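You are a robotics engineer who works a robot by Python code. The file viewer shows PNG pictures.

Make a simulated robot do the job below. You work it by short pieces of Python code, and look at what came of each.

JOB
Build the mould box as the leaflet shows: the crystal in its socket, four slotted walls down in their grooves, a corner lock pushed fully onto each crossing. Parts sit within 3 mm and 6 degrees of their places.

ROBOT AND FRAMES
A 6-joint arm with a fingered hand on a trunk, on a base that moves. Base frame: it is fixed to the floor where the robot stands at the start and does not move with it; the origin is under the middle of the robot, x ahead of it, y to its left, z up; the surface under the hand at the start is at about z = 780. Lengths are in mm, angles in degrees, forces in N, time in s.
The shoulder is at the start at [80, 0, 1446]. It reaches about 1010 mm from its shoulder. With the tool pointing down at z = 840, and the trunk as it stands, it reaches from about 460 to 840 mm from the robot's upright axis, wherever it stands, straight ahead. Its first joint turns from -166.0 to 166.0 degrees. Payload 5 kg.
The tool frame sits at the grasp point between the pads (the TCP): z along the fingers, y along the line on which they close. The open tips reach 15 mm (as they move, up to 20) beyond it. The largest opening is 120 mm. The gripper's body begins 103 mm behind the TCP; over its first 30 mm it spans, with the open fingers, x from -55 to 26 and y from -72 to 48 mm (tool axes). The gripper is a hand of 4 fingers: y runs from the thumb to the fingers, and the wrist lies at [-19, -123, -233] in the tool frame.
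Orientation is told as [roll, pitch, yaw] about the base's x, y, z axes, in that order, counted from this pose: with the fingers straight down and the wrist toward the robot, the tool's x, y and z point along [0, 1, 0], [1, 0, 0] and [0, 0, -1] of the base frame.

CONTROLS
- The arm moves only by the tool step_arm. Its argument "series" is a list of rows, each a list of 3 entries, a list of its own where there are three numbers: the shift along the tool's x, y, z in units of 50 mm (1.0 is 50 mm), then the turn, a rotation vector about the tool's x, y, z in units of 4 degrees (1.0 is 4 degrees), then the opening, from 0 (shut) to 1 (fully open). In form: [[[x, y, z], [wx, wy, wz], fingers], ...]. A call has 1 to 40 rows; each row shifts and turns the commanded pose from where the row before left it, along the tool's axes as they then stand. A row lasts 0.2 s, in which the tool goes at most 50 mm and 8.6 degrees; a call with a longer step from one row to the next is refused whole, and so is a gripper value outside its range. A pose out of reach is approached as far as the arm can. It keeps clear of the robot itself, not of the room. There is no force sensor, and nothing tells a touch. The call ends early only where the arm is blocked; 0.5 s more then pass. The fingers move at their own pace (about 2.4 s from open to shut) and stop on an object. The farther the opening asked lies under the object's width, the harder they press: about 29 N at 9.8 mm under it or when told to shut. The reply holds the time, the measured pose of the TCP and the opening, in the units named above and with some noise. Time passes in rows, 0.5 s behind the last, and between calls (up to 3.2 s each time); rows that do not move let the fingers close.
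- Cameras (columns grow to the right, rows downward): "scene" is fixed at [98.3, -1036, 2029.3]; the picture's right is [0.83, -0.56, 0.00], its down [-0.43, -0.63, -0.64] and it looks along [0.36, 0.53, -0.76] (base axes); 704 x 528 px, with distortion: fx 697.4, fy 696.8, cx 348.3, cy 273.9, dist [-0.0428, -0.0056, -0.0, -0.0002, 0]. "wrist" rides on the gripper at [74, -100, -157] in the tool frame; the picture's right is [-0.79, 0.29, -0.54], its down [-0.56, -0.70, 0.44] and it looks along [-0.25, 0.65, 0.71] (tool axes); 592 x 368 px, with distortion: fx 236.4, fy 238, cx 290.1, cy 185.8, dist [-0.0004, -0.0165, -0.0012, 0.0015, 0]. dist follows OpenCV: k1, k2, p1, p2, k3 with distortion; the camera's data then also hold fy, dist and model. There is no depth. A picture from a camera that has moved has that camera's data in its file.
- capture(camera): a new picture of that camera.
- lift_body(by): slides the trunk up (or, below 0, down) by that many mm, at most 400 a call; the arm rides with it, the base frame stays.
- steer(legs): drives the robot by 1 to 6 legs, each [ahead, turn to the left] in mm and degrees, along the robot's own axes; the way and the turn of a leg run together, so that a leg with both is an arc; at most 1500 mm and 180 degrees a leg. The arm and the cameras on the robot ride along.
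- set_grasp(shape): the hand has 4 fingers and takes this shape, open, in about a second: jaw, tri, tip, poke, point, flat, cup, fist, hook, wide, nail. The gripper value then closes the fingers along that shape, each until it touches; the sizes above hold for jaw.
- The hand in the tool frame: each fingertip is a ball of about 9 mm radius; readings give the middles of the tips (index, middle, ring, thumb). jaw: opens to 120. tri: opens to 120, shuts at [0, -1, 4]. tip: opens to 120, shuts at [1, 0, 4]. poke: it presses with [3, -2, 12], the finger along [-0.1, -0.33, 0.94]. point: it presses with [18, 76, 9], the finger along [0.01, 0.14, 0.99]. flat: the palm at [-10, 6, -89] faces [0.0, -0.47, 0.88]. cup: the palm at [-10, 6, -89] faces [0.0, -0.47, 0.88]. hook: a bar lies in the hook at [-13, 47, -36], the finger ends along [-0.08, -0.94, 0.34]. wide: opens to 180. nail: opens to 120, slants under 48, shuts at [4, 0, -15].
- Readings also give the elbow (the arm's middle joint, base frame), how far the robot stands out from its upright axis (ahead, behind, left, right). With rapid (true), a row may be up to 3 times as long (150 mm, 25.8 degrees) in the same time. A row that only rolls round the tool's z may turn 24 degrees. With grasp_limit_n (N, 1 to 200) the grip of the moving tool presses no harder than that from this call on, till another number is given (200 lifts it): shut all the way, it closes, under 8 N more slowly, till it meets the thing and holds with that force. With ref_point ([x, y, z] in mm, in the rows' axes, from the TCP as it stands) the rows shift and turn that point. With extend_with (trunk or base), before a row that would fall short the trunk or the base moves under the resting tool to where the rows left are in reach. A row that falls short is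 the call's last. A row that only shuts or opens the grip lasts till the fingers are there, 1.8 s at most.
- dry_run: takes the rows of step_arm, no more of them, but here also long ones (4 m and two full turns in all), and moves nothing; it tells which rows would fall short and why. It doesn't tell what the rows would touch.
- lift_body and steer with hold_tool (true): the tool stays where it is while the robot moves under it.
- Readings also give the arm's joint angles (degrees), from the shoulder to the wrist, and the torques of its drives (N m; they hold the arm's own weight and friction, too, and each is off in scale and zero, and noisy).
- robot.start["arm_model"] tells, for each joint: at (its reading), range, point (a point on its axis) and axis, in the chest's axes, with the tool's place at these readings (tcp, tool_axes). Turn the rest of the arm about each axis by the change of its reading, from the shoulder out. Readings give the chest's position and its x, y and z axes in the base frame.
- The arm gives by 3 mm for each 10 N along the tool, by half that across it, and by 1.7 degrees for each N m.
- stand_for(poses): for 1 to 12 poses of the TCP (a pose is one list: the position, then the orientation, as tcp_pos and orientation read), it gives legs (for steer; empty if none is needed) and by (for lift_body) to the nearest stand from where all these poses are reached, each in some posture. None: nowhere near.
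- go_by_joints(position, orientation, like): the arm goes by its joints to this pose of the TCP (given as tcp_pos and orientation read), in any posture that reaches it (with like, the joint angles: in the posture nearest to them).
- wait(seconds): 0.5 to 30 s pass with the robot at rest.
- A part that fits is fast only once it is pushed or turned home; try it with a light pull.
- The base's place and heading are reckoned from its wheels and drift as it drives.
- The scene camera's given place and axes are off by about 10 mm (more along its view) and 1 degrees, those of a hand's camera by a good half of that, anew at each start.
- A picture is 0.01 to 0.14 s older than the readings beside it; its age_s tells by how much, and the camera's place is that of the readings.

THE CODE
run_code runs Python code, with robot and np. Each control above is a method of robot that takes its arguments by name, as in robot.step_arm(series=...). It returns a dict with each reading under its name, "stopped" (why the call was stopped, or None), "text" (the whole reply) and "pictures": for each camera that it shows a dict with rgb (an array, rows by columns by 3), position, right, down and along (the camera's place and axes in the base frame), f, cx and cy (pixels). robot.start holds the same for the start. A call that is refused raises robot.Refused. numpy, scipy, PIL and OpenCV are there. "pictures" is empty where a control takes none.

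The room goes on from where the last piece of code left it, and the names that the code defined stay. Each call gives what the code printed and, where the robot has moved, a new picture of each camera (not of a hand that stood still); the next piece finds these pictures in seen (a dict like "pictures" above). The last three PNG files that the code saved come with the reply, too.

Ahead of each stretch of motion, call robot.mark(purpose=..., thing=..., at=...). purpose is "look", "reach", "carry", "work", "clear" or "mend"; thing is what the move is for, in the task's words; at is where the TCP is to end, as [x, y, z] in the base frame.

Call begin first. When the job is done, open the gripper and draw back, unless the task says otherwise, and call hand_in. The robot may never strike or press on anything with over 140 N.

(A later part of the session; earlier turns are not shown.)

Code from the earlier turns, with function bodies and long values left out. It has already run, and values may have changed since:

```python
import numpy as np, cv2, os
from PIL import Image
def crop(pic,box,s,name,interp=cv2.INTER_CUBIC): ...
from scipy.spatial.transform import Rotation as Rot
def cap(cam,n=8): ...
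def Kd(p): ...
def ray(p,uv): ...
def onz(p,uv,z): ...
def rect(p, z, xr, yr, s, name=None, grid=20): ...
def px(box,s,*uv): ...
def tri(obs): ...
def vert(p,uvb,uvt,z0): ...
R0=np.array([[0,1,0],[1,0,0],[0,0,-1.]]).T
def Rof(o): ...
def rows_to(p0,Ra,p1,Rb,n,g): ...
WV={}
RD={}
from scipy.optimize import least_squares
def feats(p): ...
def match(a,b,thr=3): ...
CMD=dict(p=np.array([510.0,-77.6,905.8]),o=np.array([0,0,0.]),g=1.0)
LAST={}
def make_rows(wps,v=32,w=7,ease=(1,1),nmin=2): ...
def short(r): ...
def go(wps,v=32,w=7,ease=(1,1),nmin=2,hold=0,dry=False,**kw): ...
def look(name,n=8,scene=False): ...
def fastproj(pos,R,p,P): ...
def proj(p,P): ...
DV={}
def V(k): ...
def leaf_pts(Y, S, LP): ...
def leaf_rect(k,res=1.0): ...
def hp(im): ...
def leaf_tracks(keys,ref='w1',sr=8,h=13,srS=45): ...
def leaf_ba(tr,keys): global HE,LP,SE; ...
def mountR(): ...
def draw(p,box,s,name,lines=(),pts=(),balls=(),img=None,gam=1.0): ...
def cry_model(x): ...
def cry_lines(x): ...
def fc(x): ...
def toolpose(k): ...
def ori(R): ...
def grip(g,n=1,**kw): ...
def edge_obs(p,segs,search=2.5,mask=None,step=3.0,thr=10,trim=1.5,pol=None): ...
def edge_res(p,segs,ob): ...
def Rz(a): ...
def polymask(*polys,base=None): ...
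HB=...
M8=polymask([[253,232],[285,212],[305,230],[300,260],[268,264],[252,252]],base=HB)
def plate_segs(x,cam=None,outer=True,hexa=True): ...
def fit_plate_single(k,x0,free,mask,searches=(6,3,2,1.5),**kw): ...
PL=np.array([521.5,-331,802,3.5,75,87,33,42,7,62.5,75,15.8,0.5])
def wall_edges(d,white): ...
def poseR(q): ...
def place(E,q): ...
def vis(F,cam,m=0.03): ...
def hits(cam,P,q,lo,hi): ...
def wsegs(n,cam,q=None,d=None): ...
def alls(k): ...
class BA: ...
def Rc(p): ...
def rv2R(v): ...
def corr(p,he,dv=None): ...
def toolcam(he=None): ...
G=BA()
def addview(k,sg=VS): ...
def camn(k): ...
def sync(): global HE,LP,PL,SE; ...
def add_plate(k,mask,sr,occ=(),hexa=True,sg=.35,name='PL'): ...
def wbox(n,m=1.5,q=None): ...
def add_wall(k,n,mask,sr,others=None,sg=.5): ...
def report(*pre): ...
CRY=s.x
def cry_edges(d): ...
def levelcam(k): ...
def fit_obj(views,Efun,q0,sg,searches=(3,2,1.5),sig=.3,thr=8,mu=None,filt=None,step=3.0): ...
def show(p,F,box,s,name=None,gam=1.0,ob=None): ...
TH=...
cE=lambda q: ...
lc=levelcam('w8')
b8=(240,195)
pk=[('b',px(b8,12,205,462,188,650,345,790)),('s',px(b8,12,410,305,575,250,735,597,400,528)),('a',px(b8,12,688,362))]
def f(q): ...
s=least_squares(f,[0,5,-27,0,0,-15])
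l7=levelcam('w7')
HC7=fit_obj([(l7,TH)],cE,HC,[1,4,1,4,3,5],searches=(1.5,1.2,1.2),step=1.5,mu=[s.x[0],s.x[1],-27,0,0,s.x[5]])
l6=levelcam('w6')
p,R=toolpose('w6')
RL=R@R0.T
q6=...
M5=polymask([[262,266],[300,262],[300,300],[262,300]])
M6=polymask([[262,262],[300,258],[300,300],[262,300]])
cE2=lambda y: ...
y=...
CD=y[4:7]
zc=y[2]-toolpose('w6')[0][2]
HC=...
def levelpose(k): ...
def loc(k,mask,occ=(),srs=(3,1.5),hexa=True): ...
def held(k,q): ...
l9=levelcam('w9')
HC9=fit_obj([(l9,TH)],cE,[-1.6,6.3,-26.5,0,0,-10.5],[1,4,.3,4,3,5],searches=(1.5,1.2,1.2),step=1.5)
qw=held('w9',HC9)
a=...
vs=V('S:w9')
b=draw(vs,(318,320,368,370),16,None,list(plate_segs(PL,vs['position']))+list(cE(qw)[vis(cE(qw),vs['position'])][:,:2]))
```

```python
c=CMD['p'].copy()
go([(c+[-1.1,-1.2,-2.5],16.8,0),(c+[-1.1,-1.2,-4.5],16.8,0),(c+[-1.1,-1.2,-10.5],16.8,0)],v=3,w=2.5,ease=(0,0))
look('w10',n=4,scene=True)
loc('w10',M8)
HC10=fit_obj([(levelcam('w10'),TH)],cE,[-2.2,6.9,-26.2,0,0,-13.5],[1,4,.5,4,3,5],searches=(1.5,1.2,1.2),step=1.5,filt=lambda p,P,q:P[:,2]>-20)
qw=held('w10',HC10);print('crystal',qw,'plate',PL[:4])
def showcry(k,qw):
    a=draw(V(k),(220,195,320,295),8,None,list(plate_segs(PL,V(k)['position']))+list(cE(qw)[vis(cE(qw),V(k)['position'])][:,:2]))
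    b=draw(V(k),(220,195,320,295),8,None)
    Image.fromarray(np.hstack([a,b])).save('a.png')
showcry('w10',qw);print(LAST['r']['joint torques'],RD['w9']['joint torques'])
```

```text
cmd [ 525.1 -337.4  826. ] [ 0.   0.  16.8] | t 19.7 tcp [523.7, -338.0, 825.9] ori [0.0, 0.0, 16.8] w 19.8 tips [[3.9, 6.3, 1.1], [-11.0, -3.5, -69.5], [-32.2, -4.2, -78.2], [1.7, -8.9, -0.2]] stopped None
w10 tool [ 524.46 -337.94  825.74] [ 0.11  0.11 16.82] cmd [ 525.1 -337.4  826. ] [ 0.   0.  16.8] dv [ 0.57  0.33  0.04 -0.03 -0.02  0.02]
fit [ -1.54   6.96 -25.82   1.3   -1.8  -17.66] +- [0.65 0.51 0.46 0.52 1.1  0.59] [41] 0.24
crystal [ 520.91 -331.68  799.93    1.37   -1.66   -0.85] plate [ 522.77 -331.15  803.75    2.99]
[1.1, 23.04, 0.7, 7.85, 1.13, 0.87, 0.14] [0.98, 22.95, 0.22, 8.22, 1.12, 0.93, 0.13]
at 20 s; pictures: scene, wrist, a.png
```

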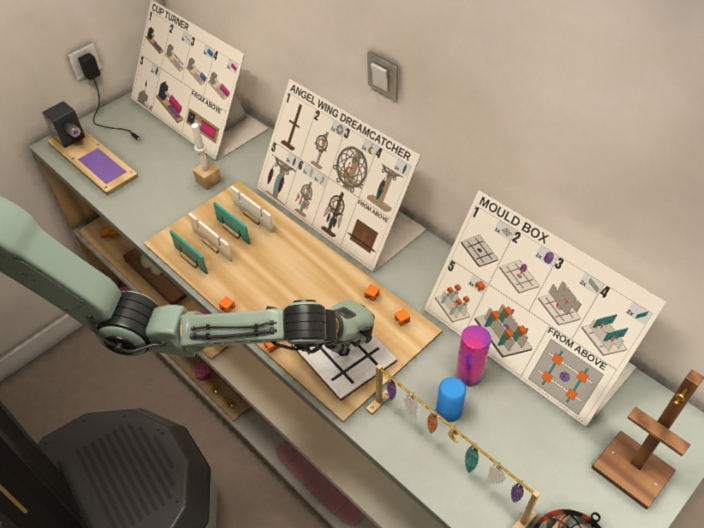

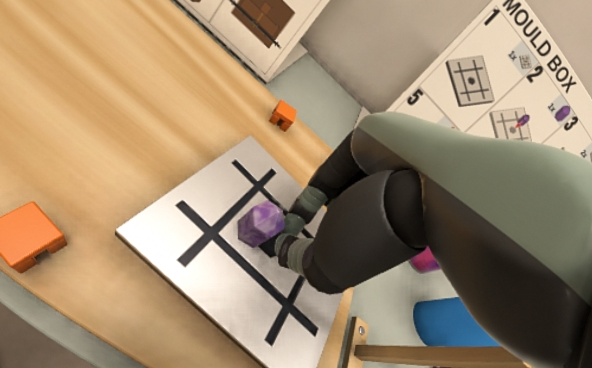

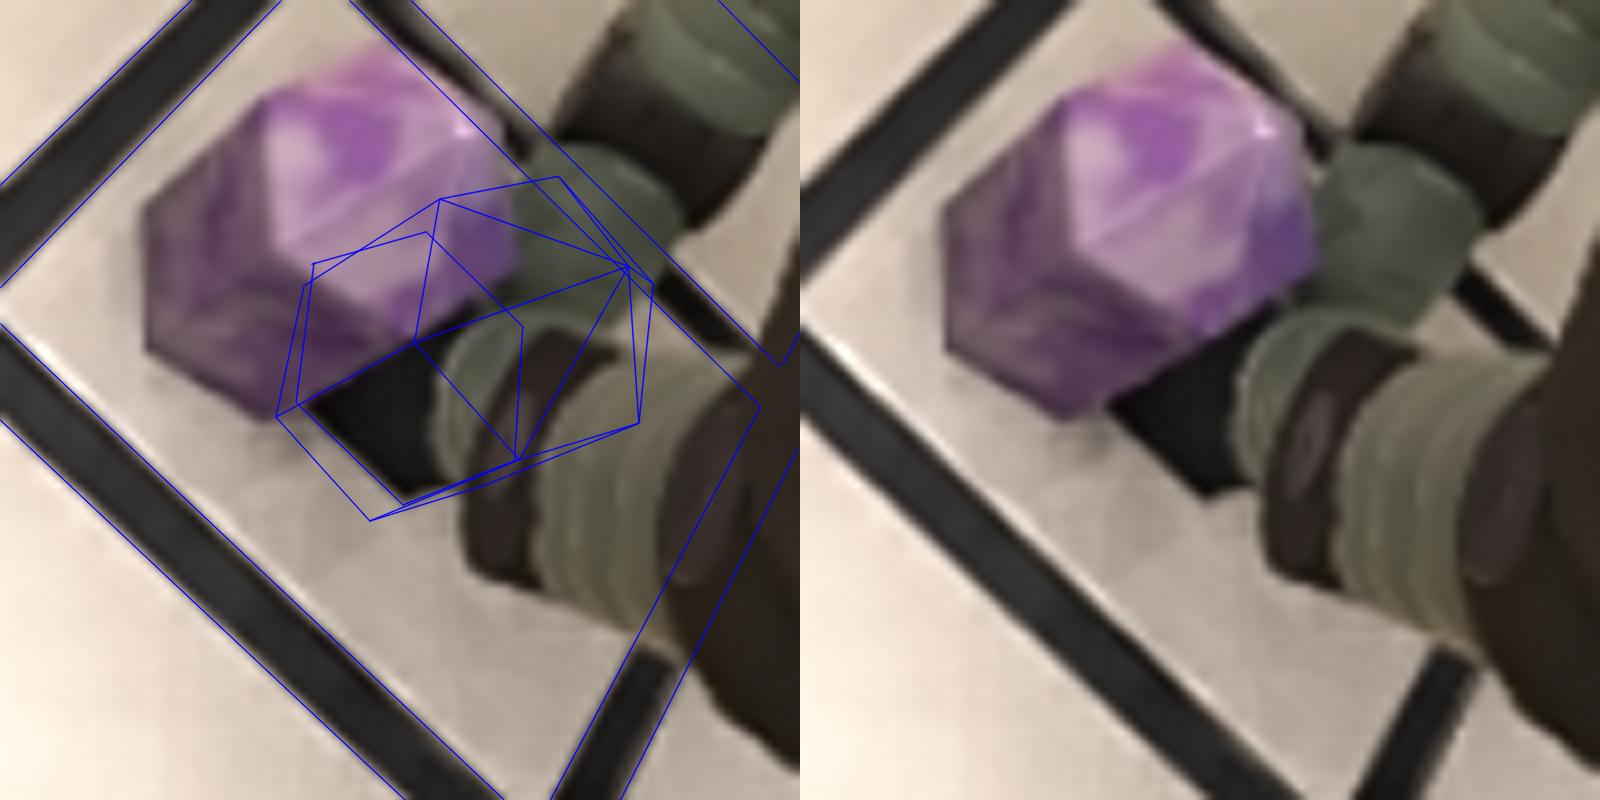

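```python
look('w11',n=8,scene=True)
M11=polymask([[232,215],[265,196],[290,205],[305,230],[300,260],[268,264],[250,252],[232,242]],base=HB)
G.drop('plate w10');loc('w11',M11)
bx=(220,195)
pk=[('b',px(bx,8,142,212,147,350,265,425)),('s',px(bx,8,262,97,385,38,522,272,405,335,275,248)),('a',px(bx,8,463,131))]
def fit_cry_pick(cam,pk,q0,z0):
    def f(q):
        m=cry_model([0,0,0,0,*CD]);res=[]
        for t,uv in pk:
            P=m[t]@poseR(q).T+q[:3];d=uv[:,None]-proj(cam,P)[None];i=np.linalg.norm(d,axis=2).argmin(1);res.append(d[np.arange(len(uv)),i].ravel()/.5)
        return np.r_[np.concatenate(res),(q[2]-z0)/2]
    s=least_squares(f,q0);print(s.x,s.cost);return s.x
q=fit_cry_pick(V('w11'),pk,[518,-312,804,0,0,15],804)
TH11=polymask([[273,250],[277,235],[290,230],[330,215],[340,300],[278,288]])
qc=fit_obj([(V('w11'),TH11)],cE,q,[2,2,.3,3,3,5],searches=(1.5,1.2,1.2),step=1.5,mu=[q[0],q[1],PL[2],0,0,q[5]])
p,RL=levelpose('w11');print('in level tool',RL.T@(qc[:3]-p))
showcry('w11',qc)
show(V('S:w11'),cE(qc),(318,320,368,370),16,'b.png');
```

```text
w11 tool [ 524.52 -337.84  825.95] [ 0.09  0.11 16.83] cmd [ 525.1 -337.4  826. ] [ 0.   0.  16.8] dv [ 0.61  0.35 -0.04 -0.03 -0.02  0.02]
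[ 515.52 -312.86  803.53   -0.8    -0.75   14.36] 8.765152818084179
fit [ 514.55 -312.25  804.43    0.66   -0.25   15.91] +- [0.15 0.08 0.22 0.14 0.18 0.29] [172] 0.21
in level tool [ -2.09  27.35 -21.57]
at 20 s; pictures: a.png, b.png
```

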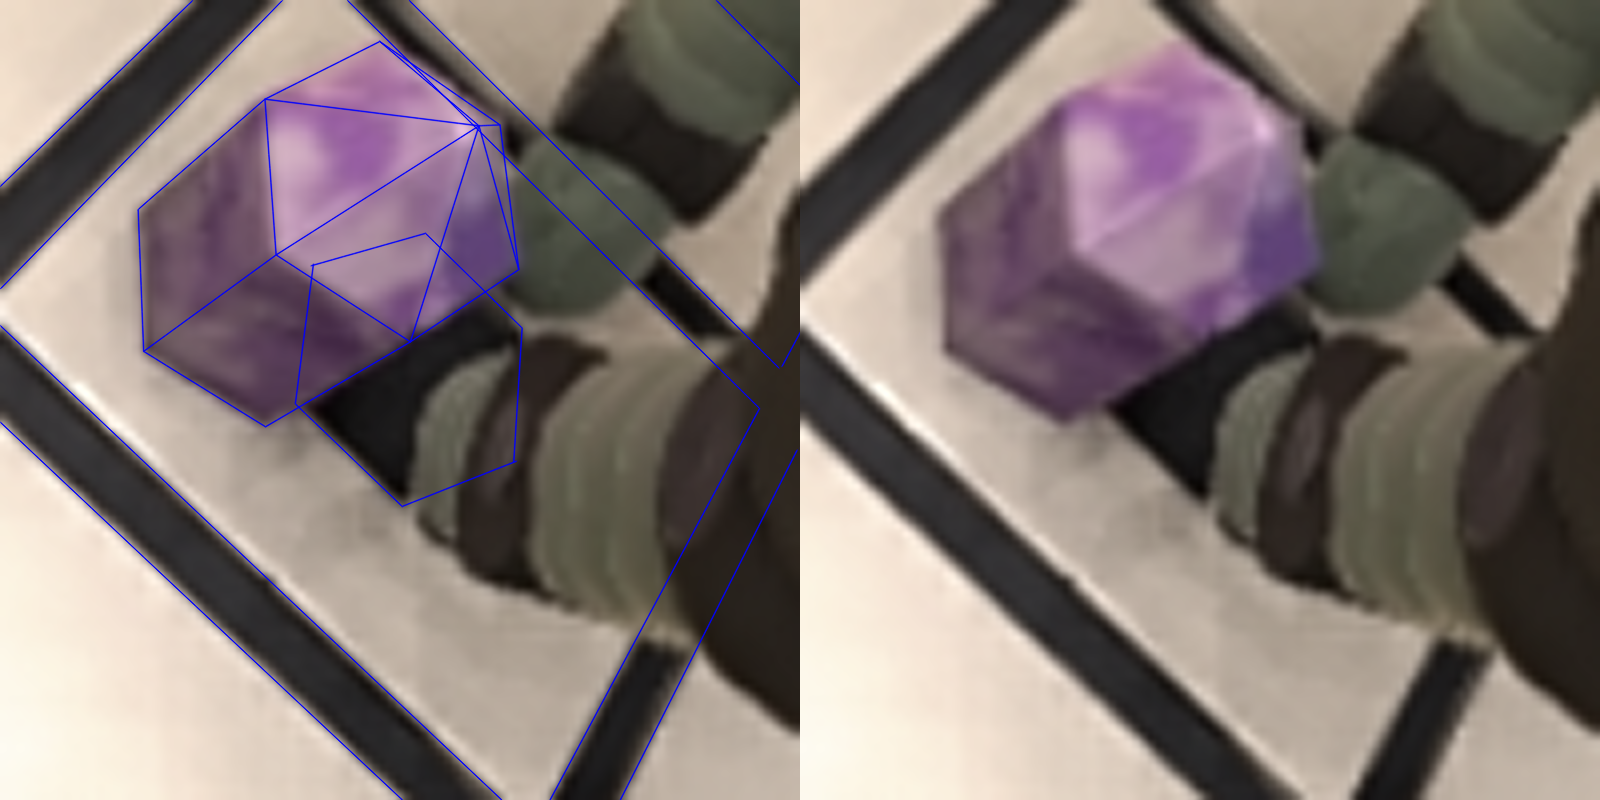

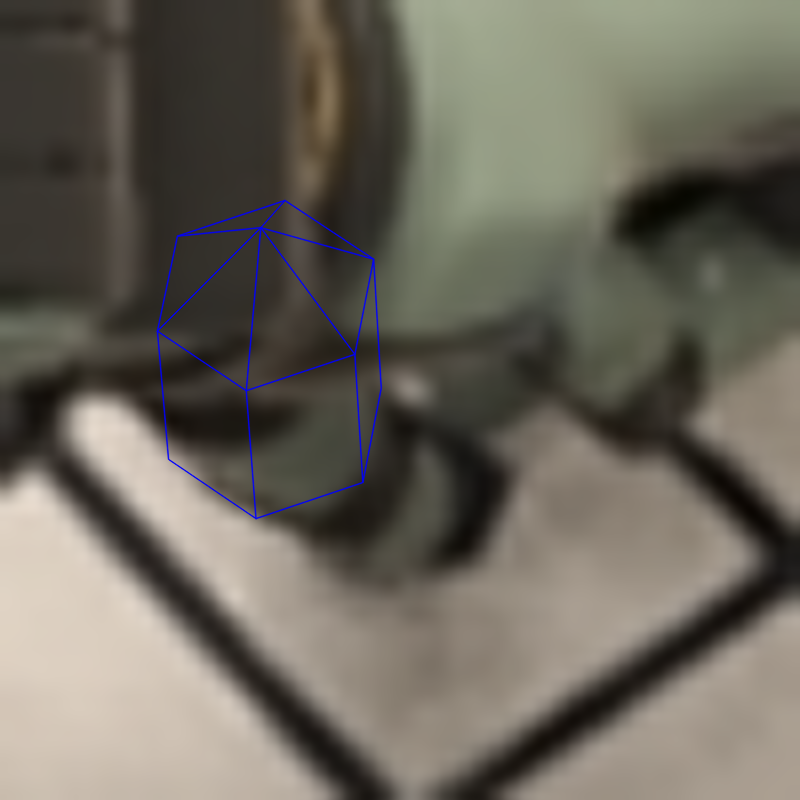

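```python
robot.mark(purpose='mend',thing='crystal',at=[515,-312,830])
r=robot.set_grasp(shape='tri');LAST['r']=r;CMD['g']=1.0;print(r['text'])
look('w12',n=4)
crop(WV['w12'],(150,100,450,368),4,'a.png')
```

```text
t: 21.2
tcp_pos: [523.9, -338.0, 826.2]
orientation: [0.0, 0.0, 16.8]
gripper_width: 112.0
shape: tri
fingertips: [[10.3, 57.6, 6.9], [-11.8, 65.8, 4.4], [-33.4, -8.7, -66.2], [1.3, -67.4, 3.7]]
joint angles: [43.5, 29.2, 0.0, 77.1, 31.6, -86.4, -56.7]
joint torques: [1.44, 23.28, 0.54, 7.78, 1.16, 0.84, 0.1]
elbow: [167.5, -158.7, 997.1]
trunk travel left (down, up): [-615.0, 225.0]
robot x, y, heading: [-82.2, -0.9, -0.0]
stands out: [699.0, 296.0, 338.0, 453.0]
chest position: [-81.0, -0.6, 1338.6]
chest axes: [[1.0, 0.0005, -0.0001], [-0.0005, 1.0, 0.0001], [0.0001, -0.0001, 1.0]]
at 21 s; pictures: scene, wrist, a.png
```

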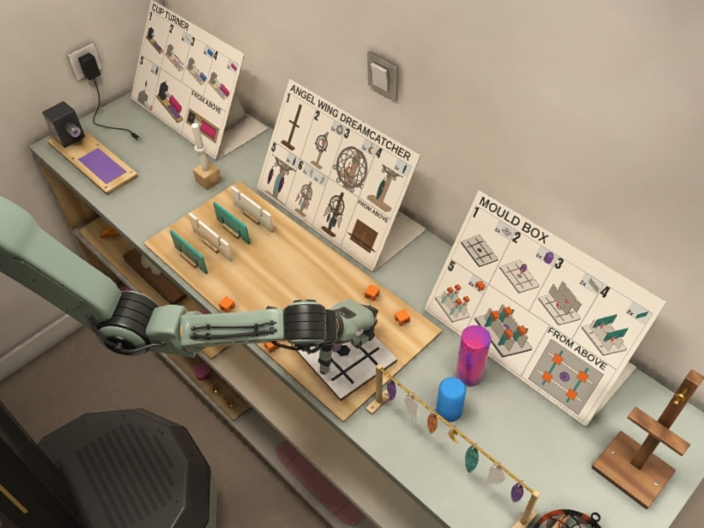

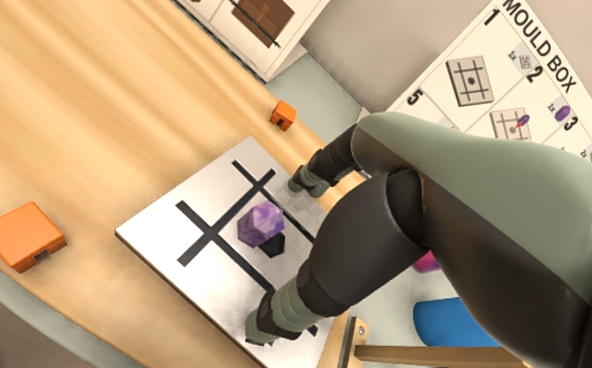

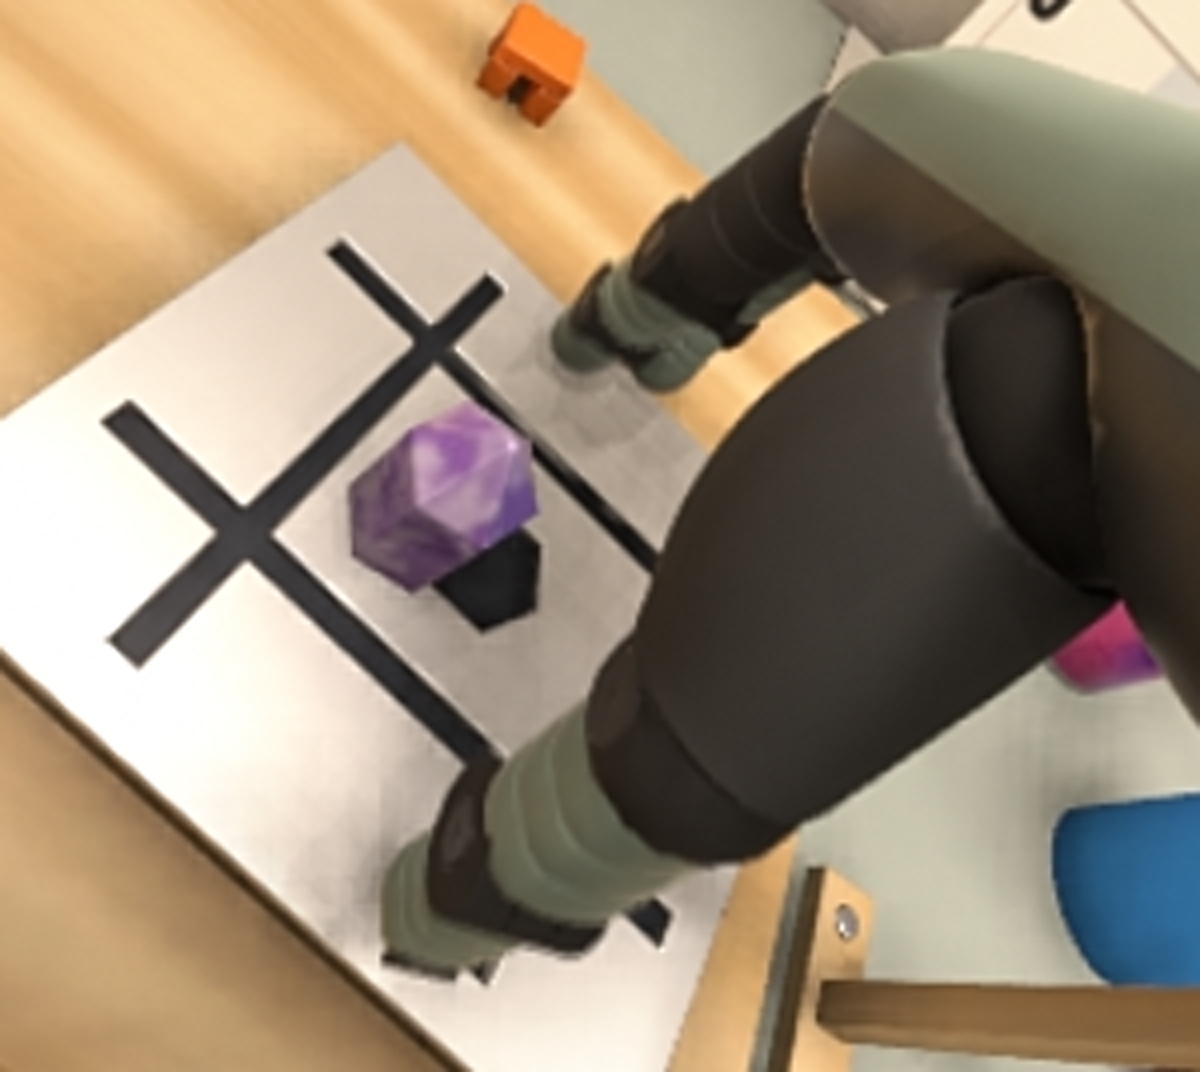

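```python
go([((516.2,-311.2,830),16,0.42)],v=7,hold=2)
look('w13',n=6)
M13=polymask([[250,232],[285,205],[308,225],[305,260],[268,266],[250,252]],base=HB)
M13=polymask([[260,255],[300,255],[300,300],[260,300]],[[283,200],[300,175],[320,175],[320,215],[290,215]],base=M13)
loc('w13',M13)
q=fit_obj([(V('w13'),M6)],cE,qc,[2,2,.3,3,3,5],searches=(1.5,1.2,1.2),step=1.5,mu=[qc[0],qc[1],PL[2],0,0,qc[5]])
p,RL=levelpose('w13');print('in level tool',RL.T@(q[:3]-p))
showcry('w13',q)
```

```text
cmd [ 516.2 -311.2  830. ] [ 0.  0. 16.] | t 25.3 tcp [516.4, -313.4, 829.5] ori [-0.1, 0.1, 16.3] w 49.8 tips [[11.3, 33.2, 5.6], [-12.1, 34.2, 3.9], [-32.9, -7.9, -66.0], [0.1, -33.9, 3.2]] stopped None
w13 tool [ 517.3  -312.25  829.14] [-0.01  0.07 16.29] cmd [ 516.2 -311.2  830. ] [ 0.  0. 16.] dv [-0.   -0.04 -0.36  0.    0.01  0.01]
fit [ 514.4  -312.19  804.36    1.21    0.83   15.84] +- [0.17 0.11 0.24 0.2  0.21 0.32] [140] 0.17
in level tool [ -2.73   0.87 -24.78]
at 25 s; pictures: scene, wrist, a.png
```

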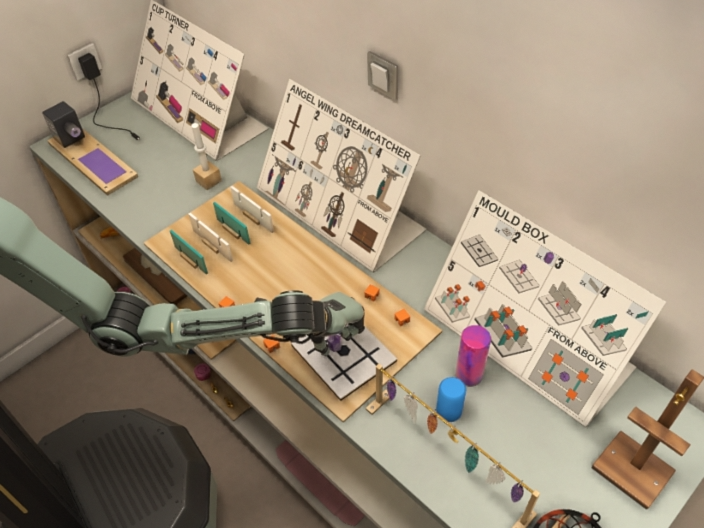

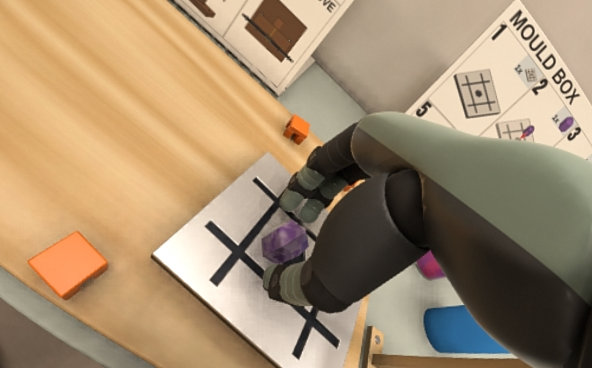

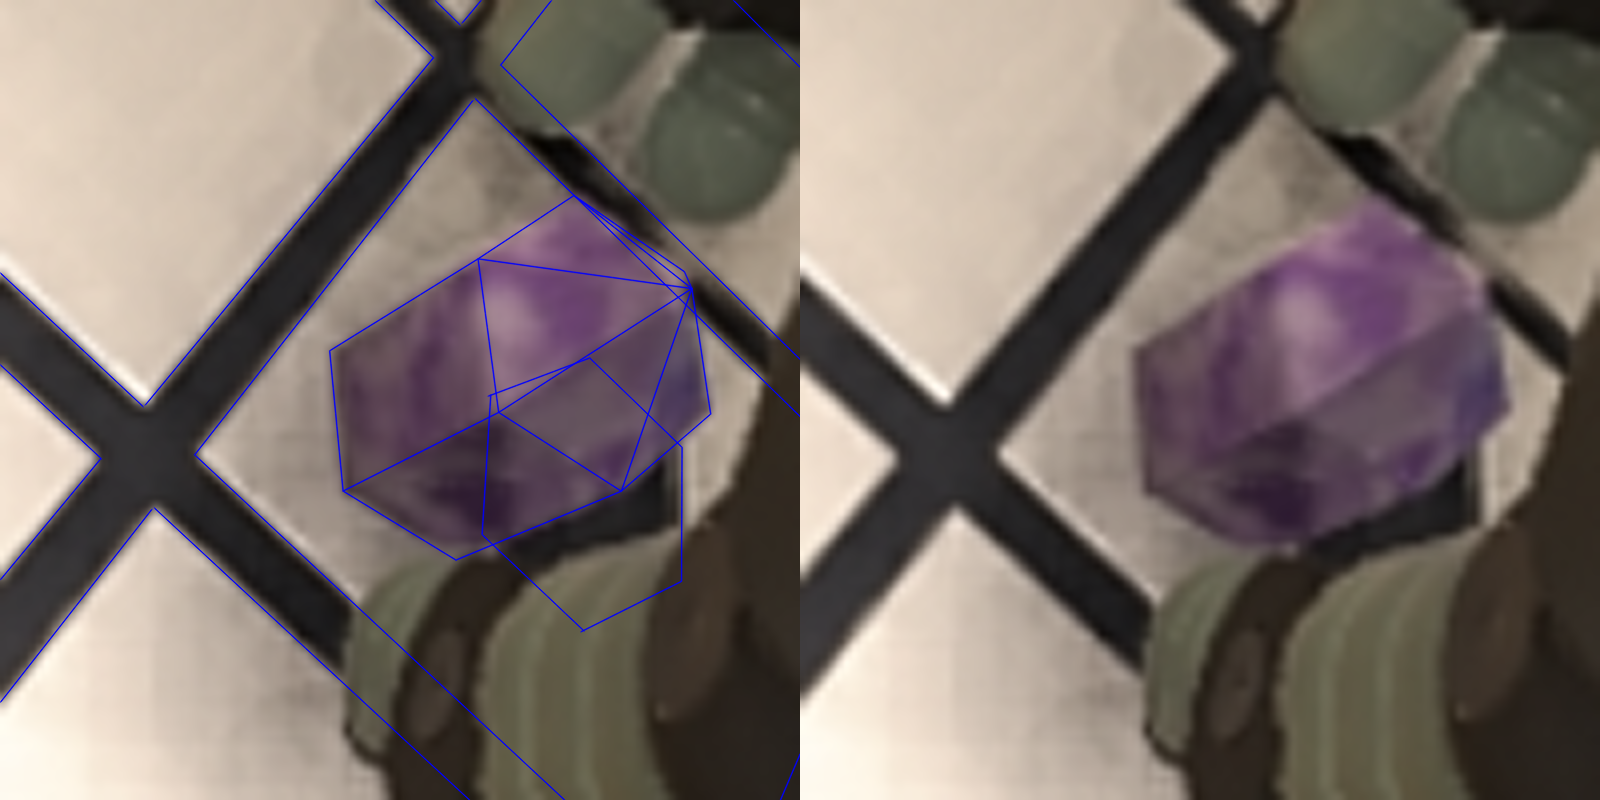

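```python
grip(0.0,grasp_limit_n=10)
look('w14',n=4)
HC=fit_obj([(levelcam('w14'),TH)],cE,[-2,0.5,-25,0,0,0],[3,3,.5,3,3,5],searches=(2.5,1.5,1.2,1.2),step=1.5)
showcry('w14',held('w14',HC))
```

```text
t 27.0 tcp [516.5, -313.5, 829.7] ori [-0.1, 0.1, 16.3] w 18.0 tips [[10.9, 17.7, 5.2], [-12.1, 16.2, 4.3], [-32.8, -7.3, -64.7], [-0.5, -24.0, 3.7]] stopped None
fit [ -1.17   0.97 -24.37   0.39   0.19  -1.16] +- [0.24 0.14 0.39 0.22 0.25 0.43] [111] 0.22
at 27 s; pictures: scene, wrist, a.png
```

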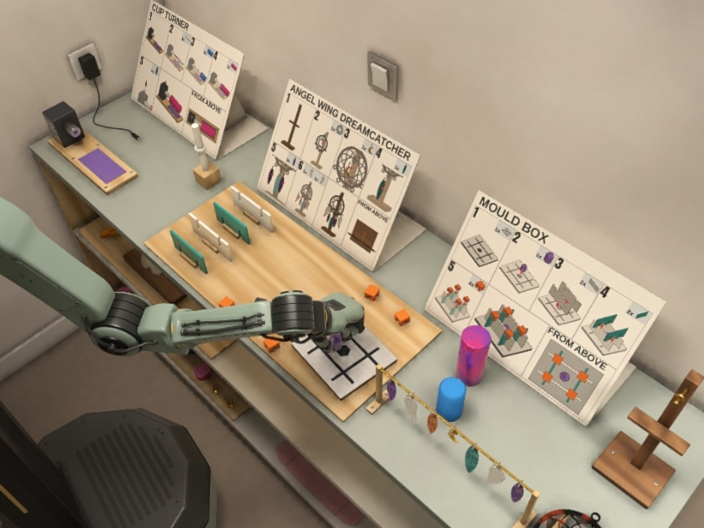

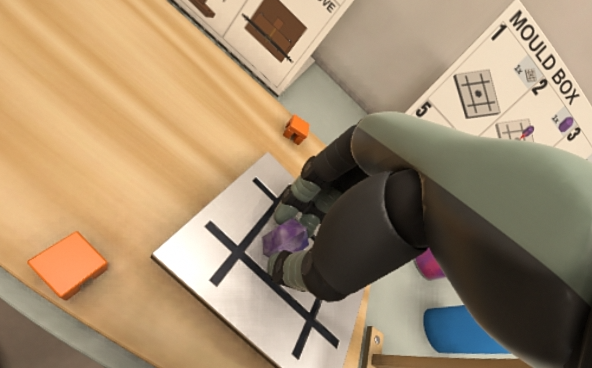

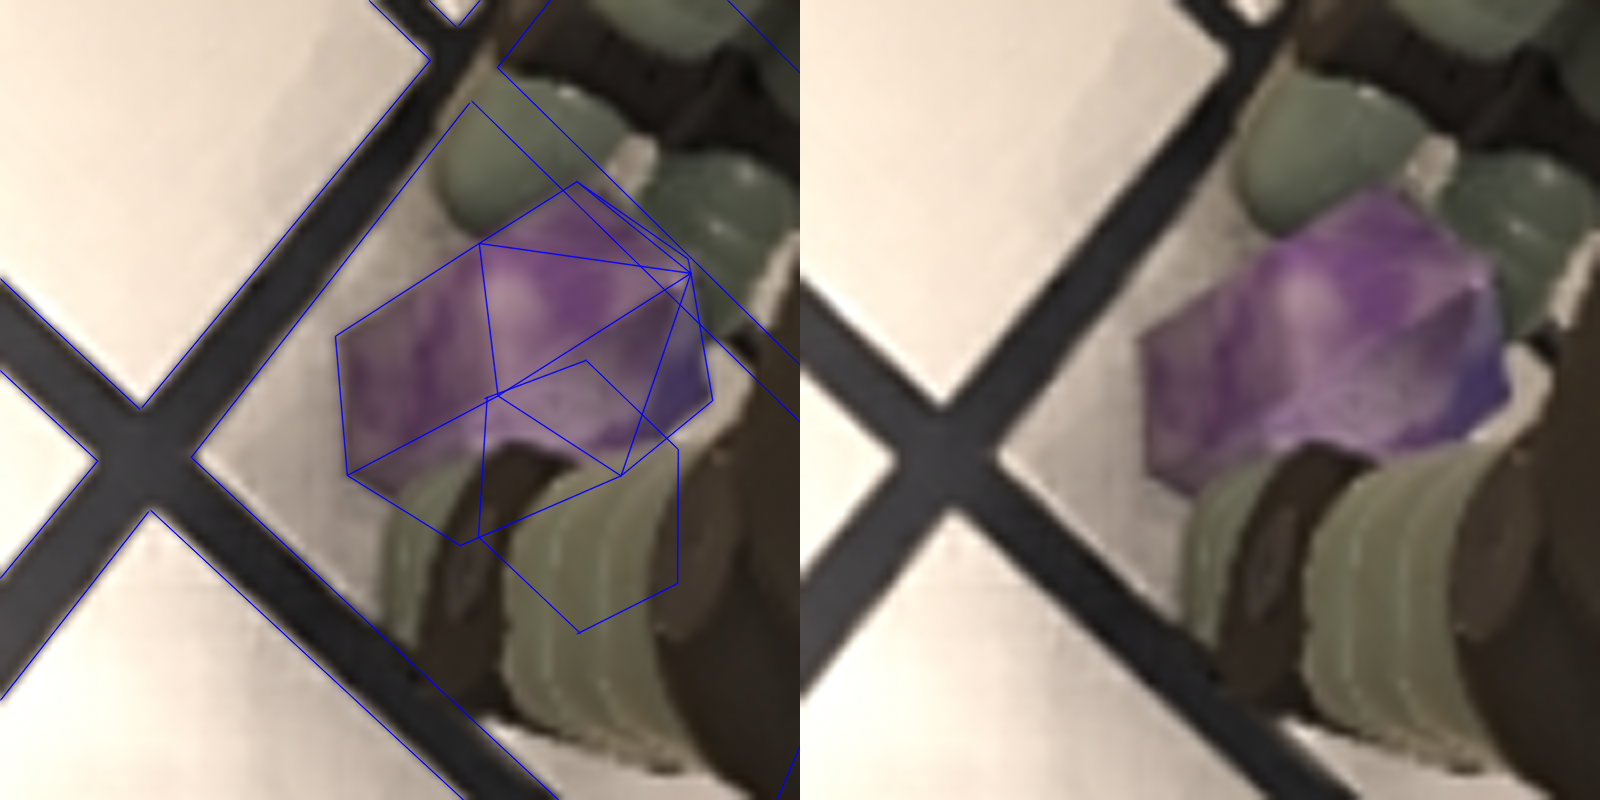

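```python
c=CMD['p'].copy()
robot.mark(purpose='carry',thing='crystal',at=[524,-332,822])
go([(c+[0,0,6],16,0),((521,-324,837),8,0),((523.9,-332.1,833),4.1,0)],v=7,w=4)
look('w15',n=4)
M15=polymask([[250,232],[270,205],[290,180],[320,175],[305,260],[268,266],[250,252]],base=HB)
loc('w15',M15)
HC=fit_obj([(levelcam('w15'),TH)],cE,HC,[3,3,.3,3,3,5],searches=(2,1.5,1.2,1.2),step=1.5,mu=[-1,1,-24.8,0,0,-1])
qw=held('w15',HC);print(qw,PL[:4]);showcry('w15',qw)
```

```text
cmd [ 523.9 -332.1  833. ] [0.  0.  4.1] | t 28.7 tcp [523.3, -332.3, 832.7] ori [0.2, -0.2, 4.4] w 18.8 tips [[12.5, 16.9, 4.9], [-12.2, 16.5, 3.9], [-33.2, -5.6, -77.6], [0.6, -21.9, 4.1]] stopped None
w15 tool [ 523.29 -332.01  831.92] [ 0.22 -0.14  4.32] cmd [ 523.9 -332.1  833. ] [0.  0.  4.1] dv [ 1.14  0.14  0.77 -0.01 -0.12 -0.03]
fit [  0.56   1.17 -24.45   0.64   0.04   0.21] +- [0.2  0.13 0.26 0.2  0.25 0.38] [124] 0.24
[ 523.82 -330.71  807.48    0.86   -0.1     4.53] [ 522.36 -330.96  803.74    2.91]
at 29 s; pictures: scene, wrist, a.png
```

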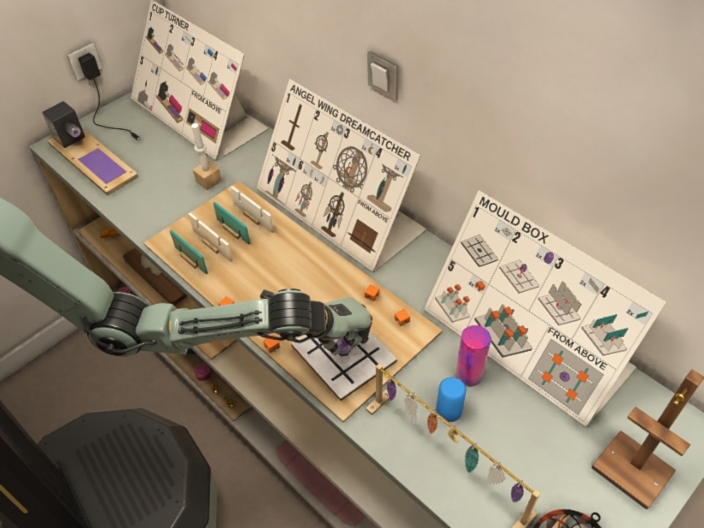

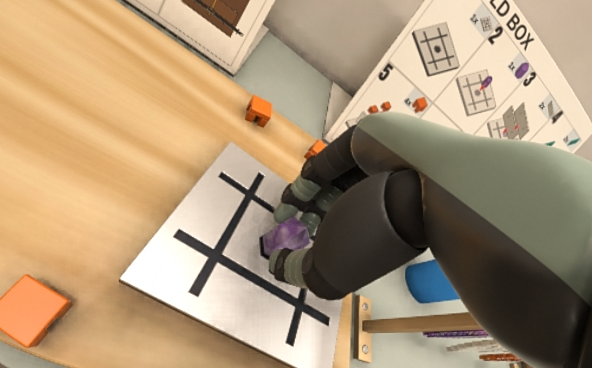

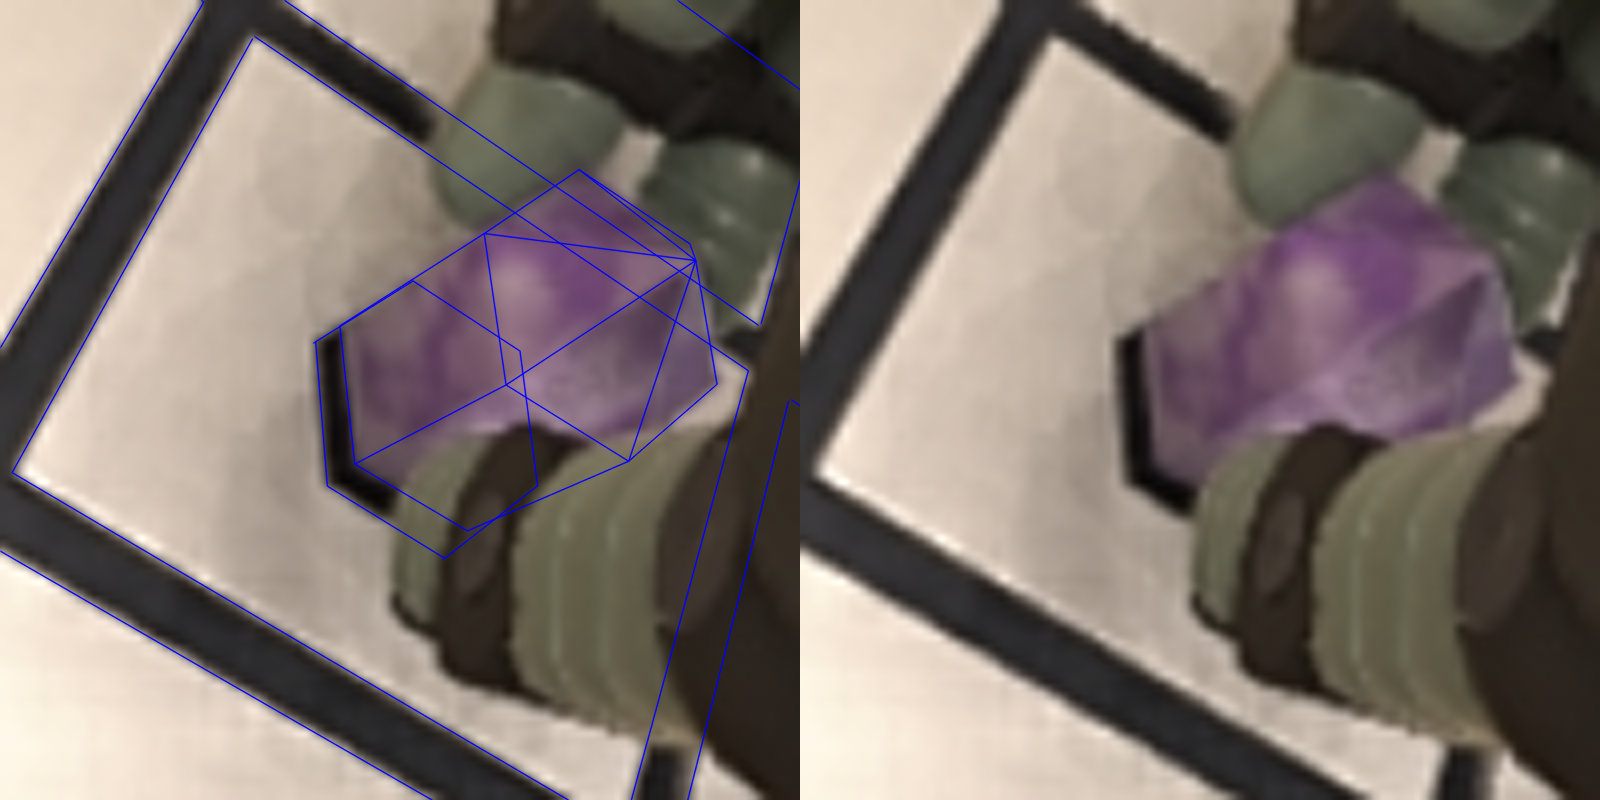

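```python
c=CMD['p'].copy()
go([(c+[-1.8,-.3,-1.5],2.6,0),(c+[-1.8,-.3,-3],2.6,0),(c+[-1.8,-.3,-9],2.6,0)],v=2.5,w=2.5,ease=(0,0))
look('w16',n=4)
loc('w16',M15)
p,RL=levelpose('w16');zp=PL[2]-p[2]
HC=fit_obj([(levelcam('w16'),TH)],cE,HC,[3,3,1,3,3,5],searches=(2,1.5,1.2,1.2),step=1.5,filt=lambda p,P,q:P[:,2]>zp+1)
qw=held('w16',HC);print(qw,PL[:4]);showcry('w16',qw);print(LAST['r']['joint torques'],RD['w15']['joint torques'])
```

```text
cmd [ 522.1 -332.4  824. ] [0.  0.  2.6] | t 30.2 tcp [522.2, -331.8, 829.2] ori [0.1, -0.3, 2.8] w 18.4 tips [[12.5, 16.9, 4.9], [-10.3, 16.6, 3.7], [-33.2, -5.6, -77.6], [0.6, -21.9, 4.1]] stopped None
w16 tool [ 522.17 -332.26  827.95] [ 0.13 -0.21  2.86] cmd [ 522.1 -332.4  824. ] [0.  0.  2.6] dv [-0.17 -0.32  0.26 -0.02 -0.04 -0.02]
fit [  0.39   1.42 -22.6   -0.13  -0.46  -0.12] +- [0.33 0.19 0.44 0.24 0.28 0.38] [122] 0.22
[ 522.56 -330.76  805.36    0.     -0.67    2.74] [ 522.43 -330.93  803.67    2.92]
[0.83, 19.02, 0.41, 6.16, 0.35, 0.96, -0.01] [0.36, 22.52, 0.43, 8.48, 0.8, 1.24, 0.11]
at 30 s; pictures: scene, wrist, a.png
```

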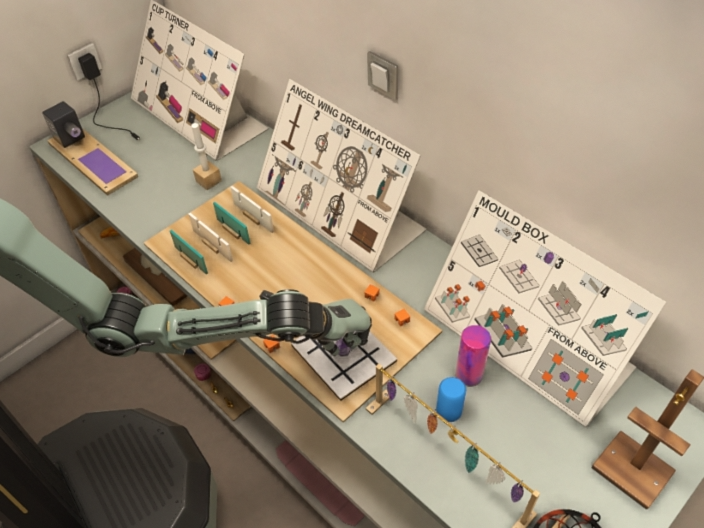

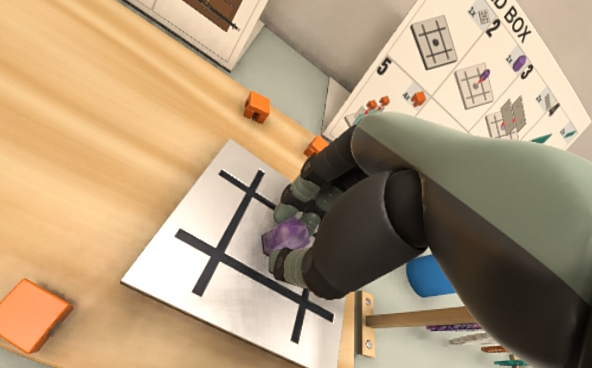

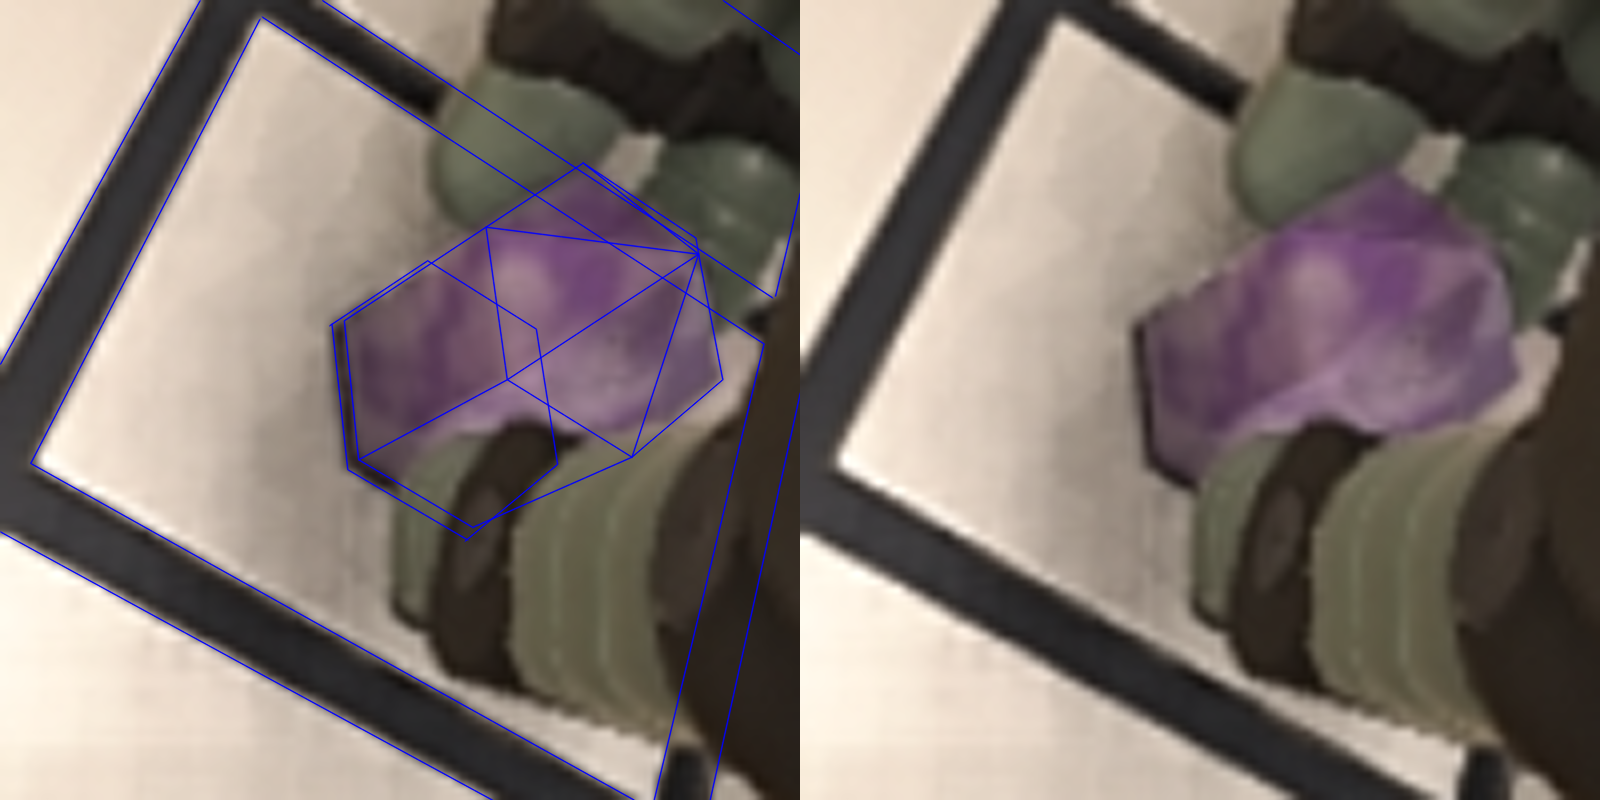

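```python
for zz in (0,-.5):
    q=fit_obj([(V('w16'),TH)],cE,np.r_[qw[0]+1,qw[1]-.7,PL[2]+zz,0,0,2.7],[3,3,.02,3,3,5],searches=(1.2,1.0,1.0),step=1.5)
    print(q[:2]-PL[:2])
crop(WV['w16'],(255,222,285,262),26,'a.png')
```

```text
fit [ 523.52 -331.16  803.67    0.65   -0.19    2.98] +- [0.16 0.13 0.02 0.22 0.26 0.4 ] [119] 0.25
[ 1.08 -0.23]
fit [ 523.91 -331.26  803.17    0.86   -0.17    3.24] +- [0.14 0.14 0.02 0.22 0.24 0.41] [121] 0.25
[ 1.48 -0.33]
at 30 s; pictures: a.png
```

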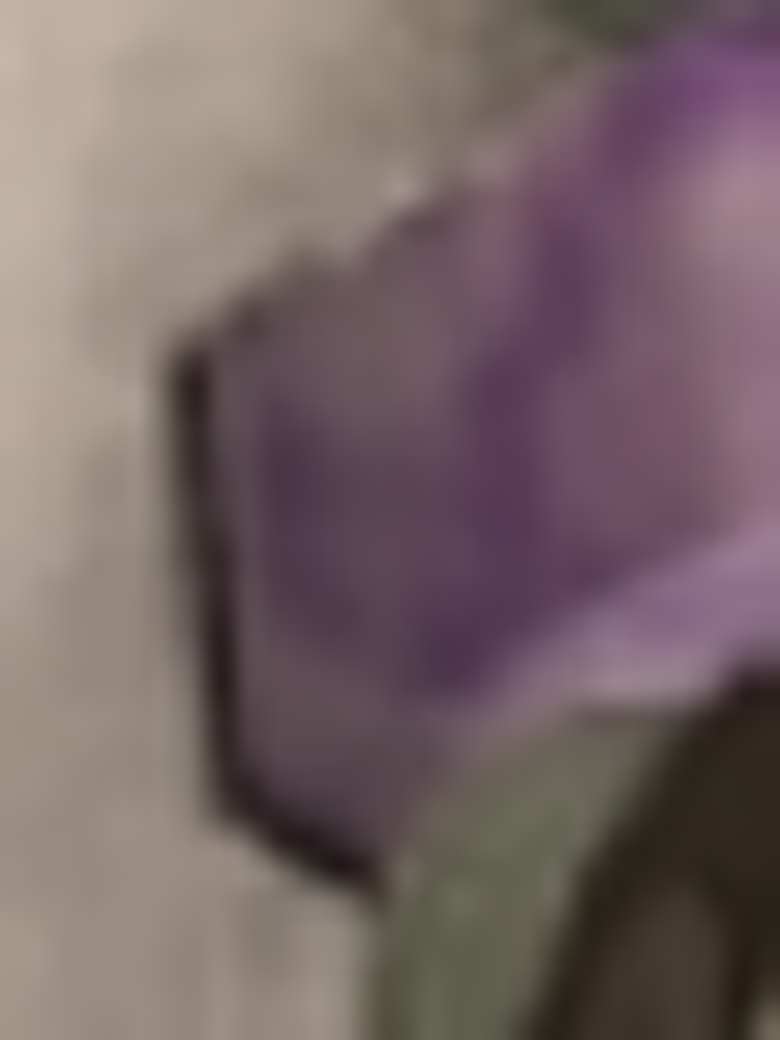

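```python
c=CMD['p'].copy()
robot.mark(purpose='work',thing='crystal',at=[521,-332,821])
go([(c+[-.3,0.1,3.5],2.7,0),(c+[-1.6,.4,3.5],2.7,0),(c+[-1.6,.4,2],2.7,0),(c+[-1.5,.4,-2],2.7,0)],v=2,w=2.5,ease=(0,0))
look('w17',n=4)
loc('w17',M15)
p,RL=levelpose('w17');zp=PL[2]-p[2]
HC=fit_obj([(levelcam('w17'),TH)],cE,[1,1.2,-24.2,0,0,0],[3,3,.5,3,3,5],searches=(2,1.5,1.2,1.2),step=1.5,filt=lambda p,P,q:P[:,2]>zp+1)
qw=held('w17',HC);print(qw,PL[:4]);showcry('w17',qw);print(LAST['r']['joint torques'],RD['w15']['joint torques'])
```

```text
cmd [ 520.6 -332.   822. ] [0.  0.  2.7] | t 31.7 tcp [521.0, -331.6, 827.7] ori [0.0, -0.5, 2.8] w 17.0 tips [[12.5, 16.9, 4.9], [-10.3, 16.6, 3.7], [-33.2, -5.6, -77.6], [-0.8, -20.6, 4.1]] stopped None
w17 tool [ 521.2  -331.93  827.25] [ 0.02 -0.32  2.8 ] cmd [ 520.6 -332.   822. ] [0.  0.  2.7] dv [ 0.92  0.41 -0.48  0.06 -0.06  0.01]
fit [  1.03   1.11 -23.66   1.     1.76  -0.54] +- [0.52 0.33 0.36 0.42 0.64 0.42] [109] 0.24
[ 522.3  -330.76  803.6     1.02    1.44    2.26] [ 522.24 -330.87  803.74    2.88]
[1.14, 16.17, 0.34, 3.89, 0.04, 0.24, 0.04] [0.36, 22.52, 0.43, 8.48, 0.8, 1.24, 0.11]
at 32 s; pictures: scene, wrist, a.png
```

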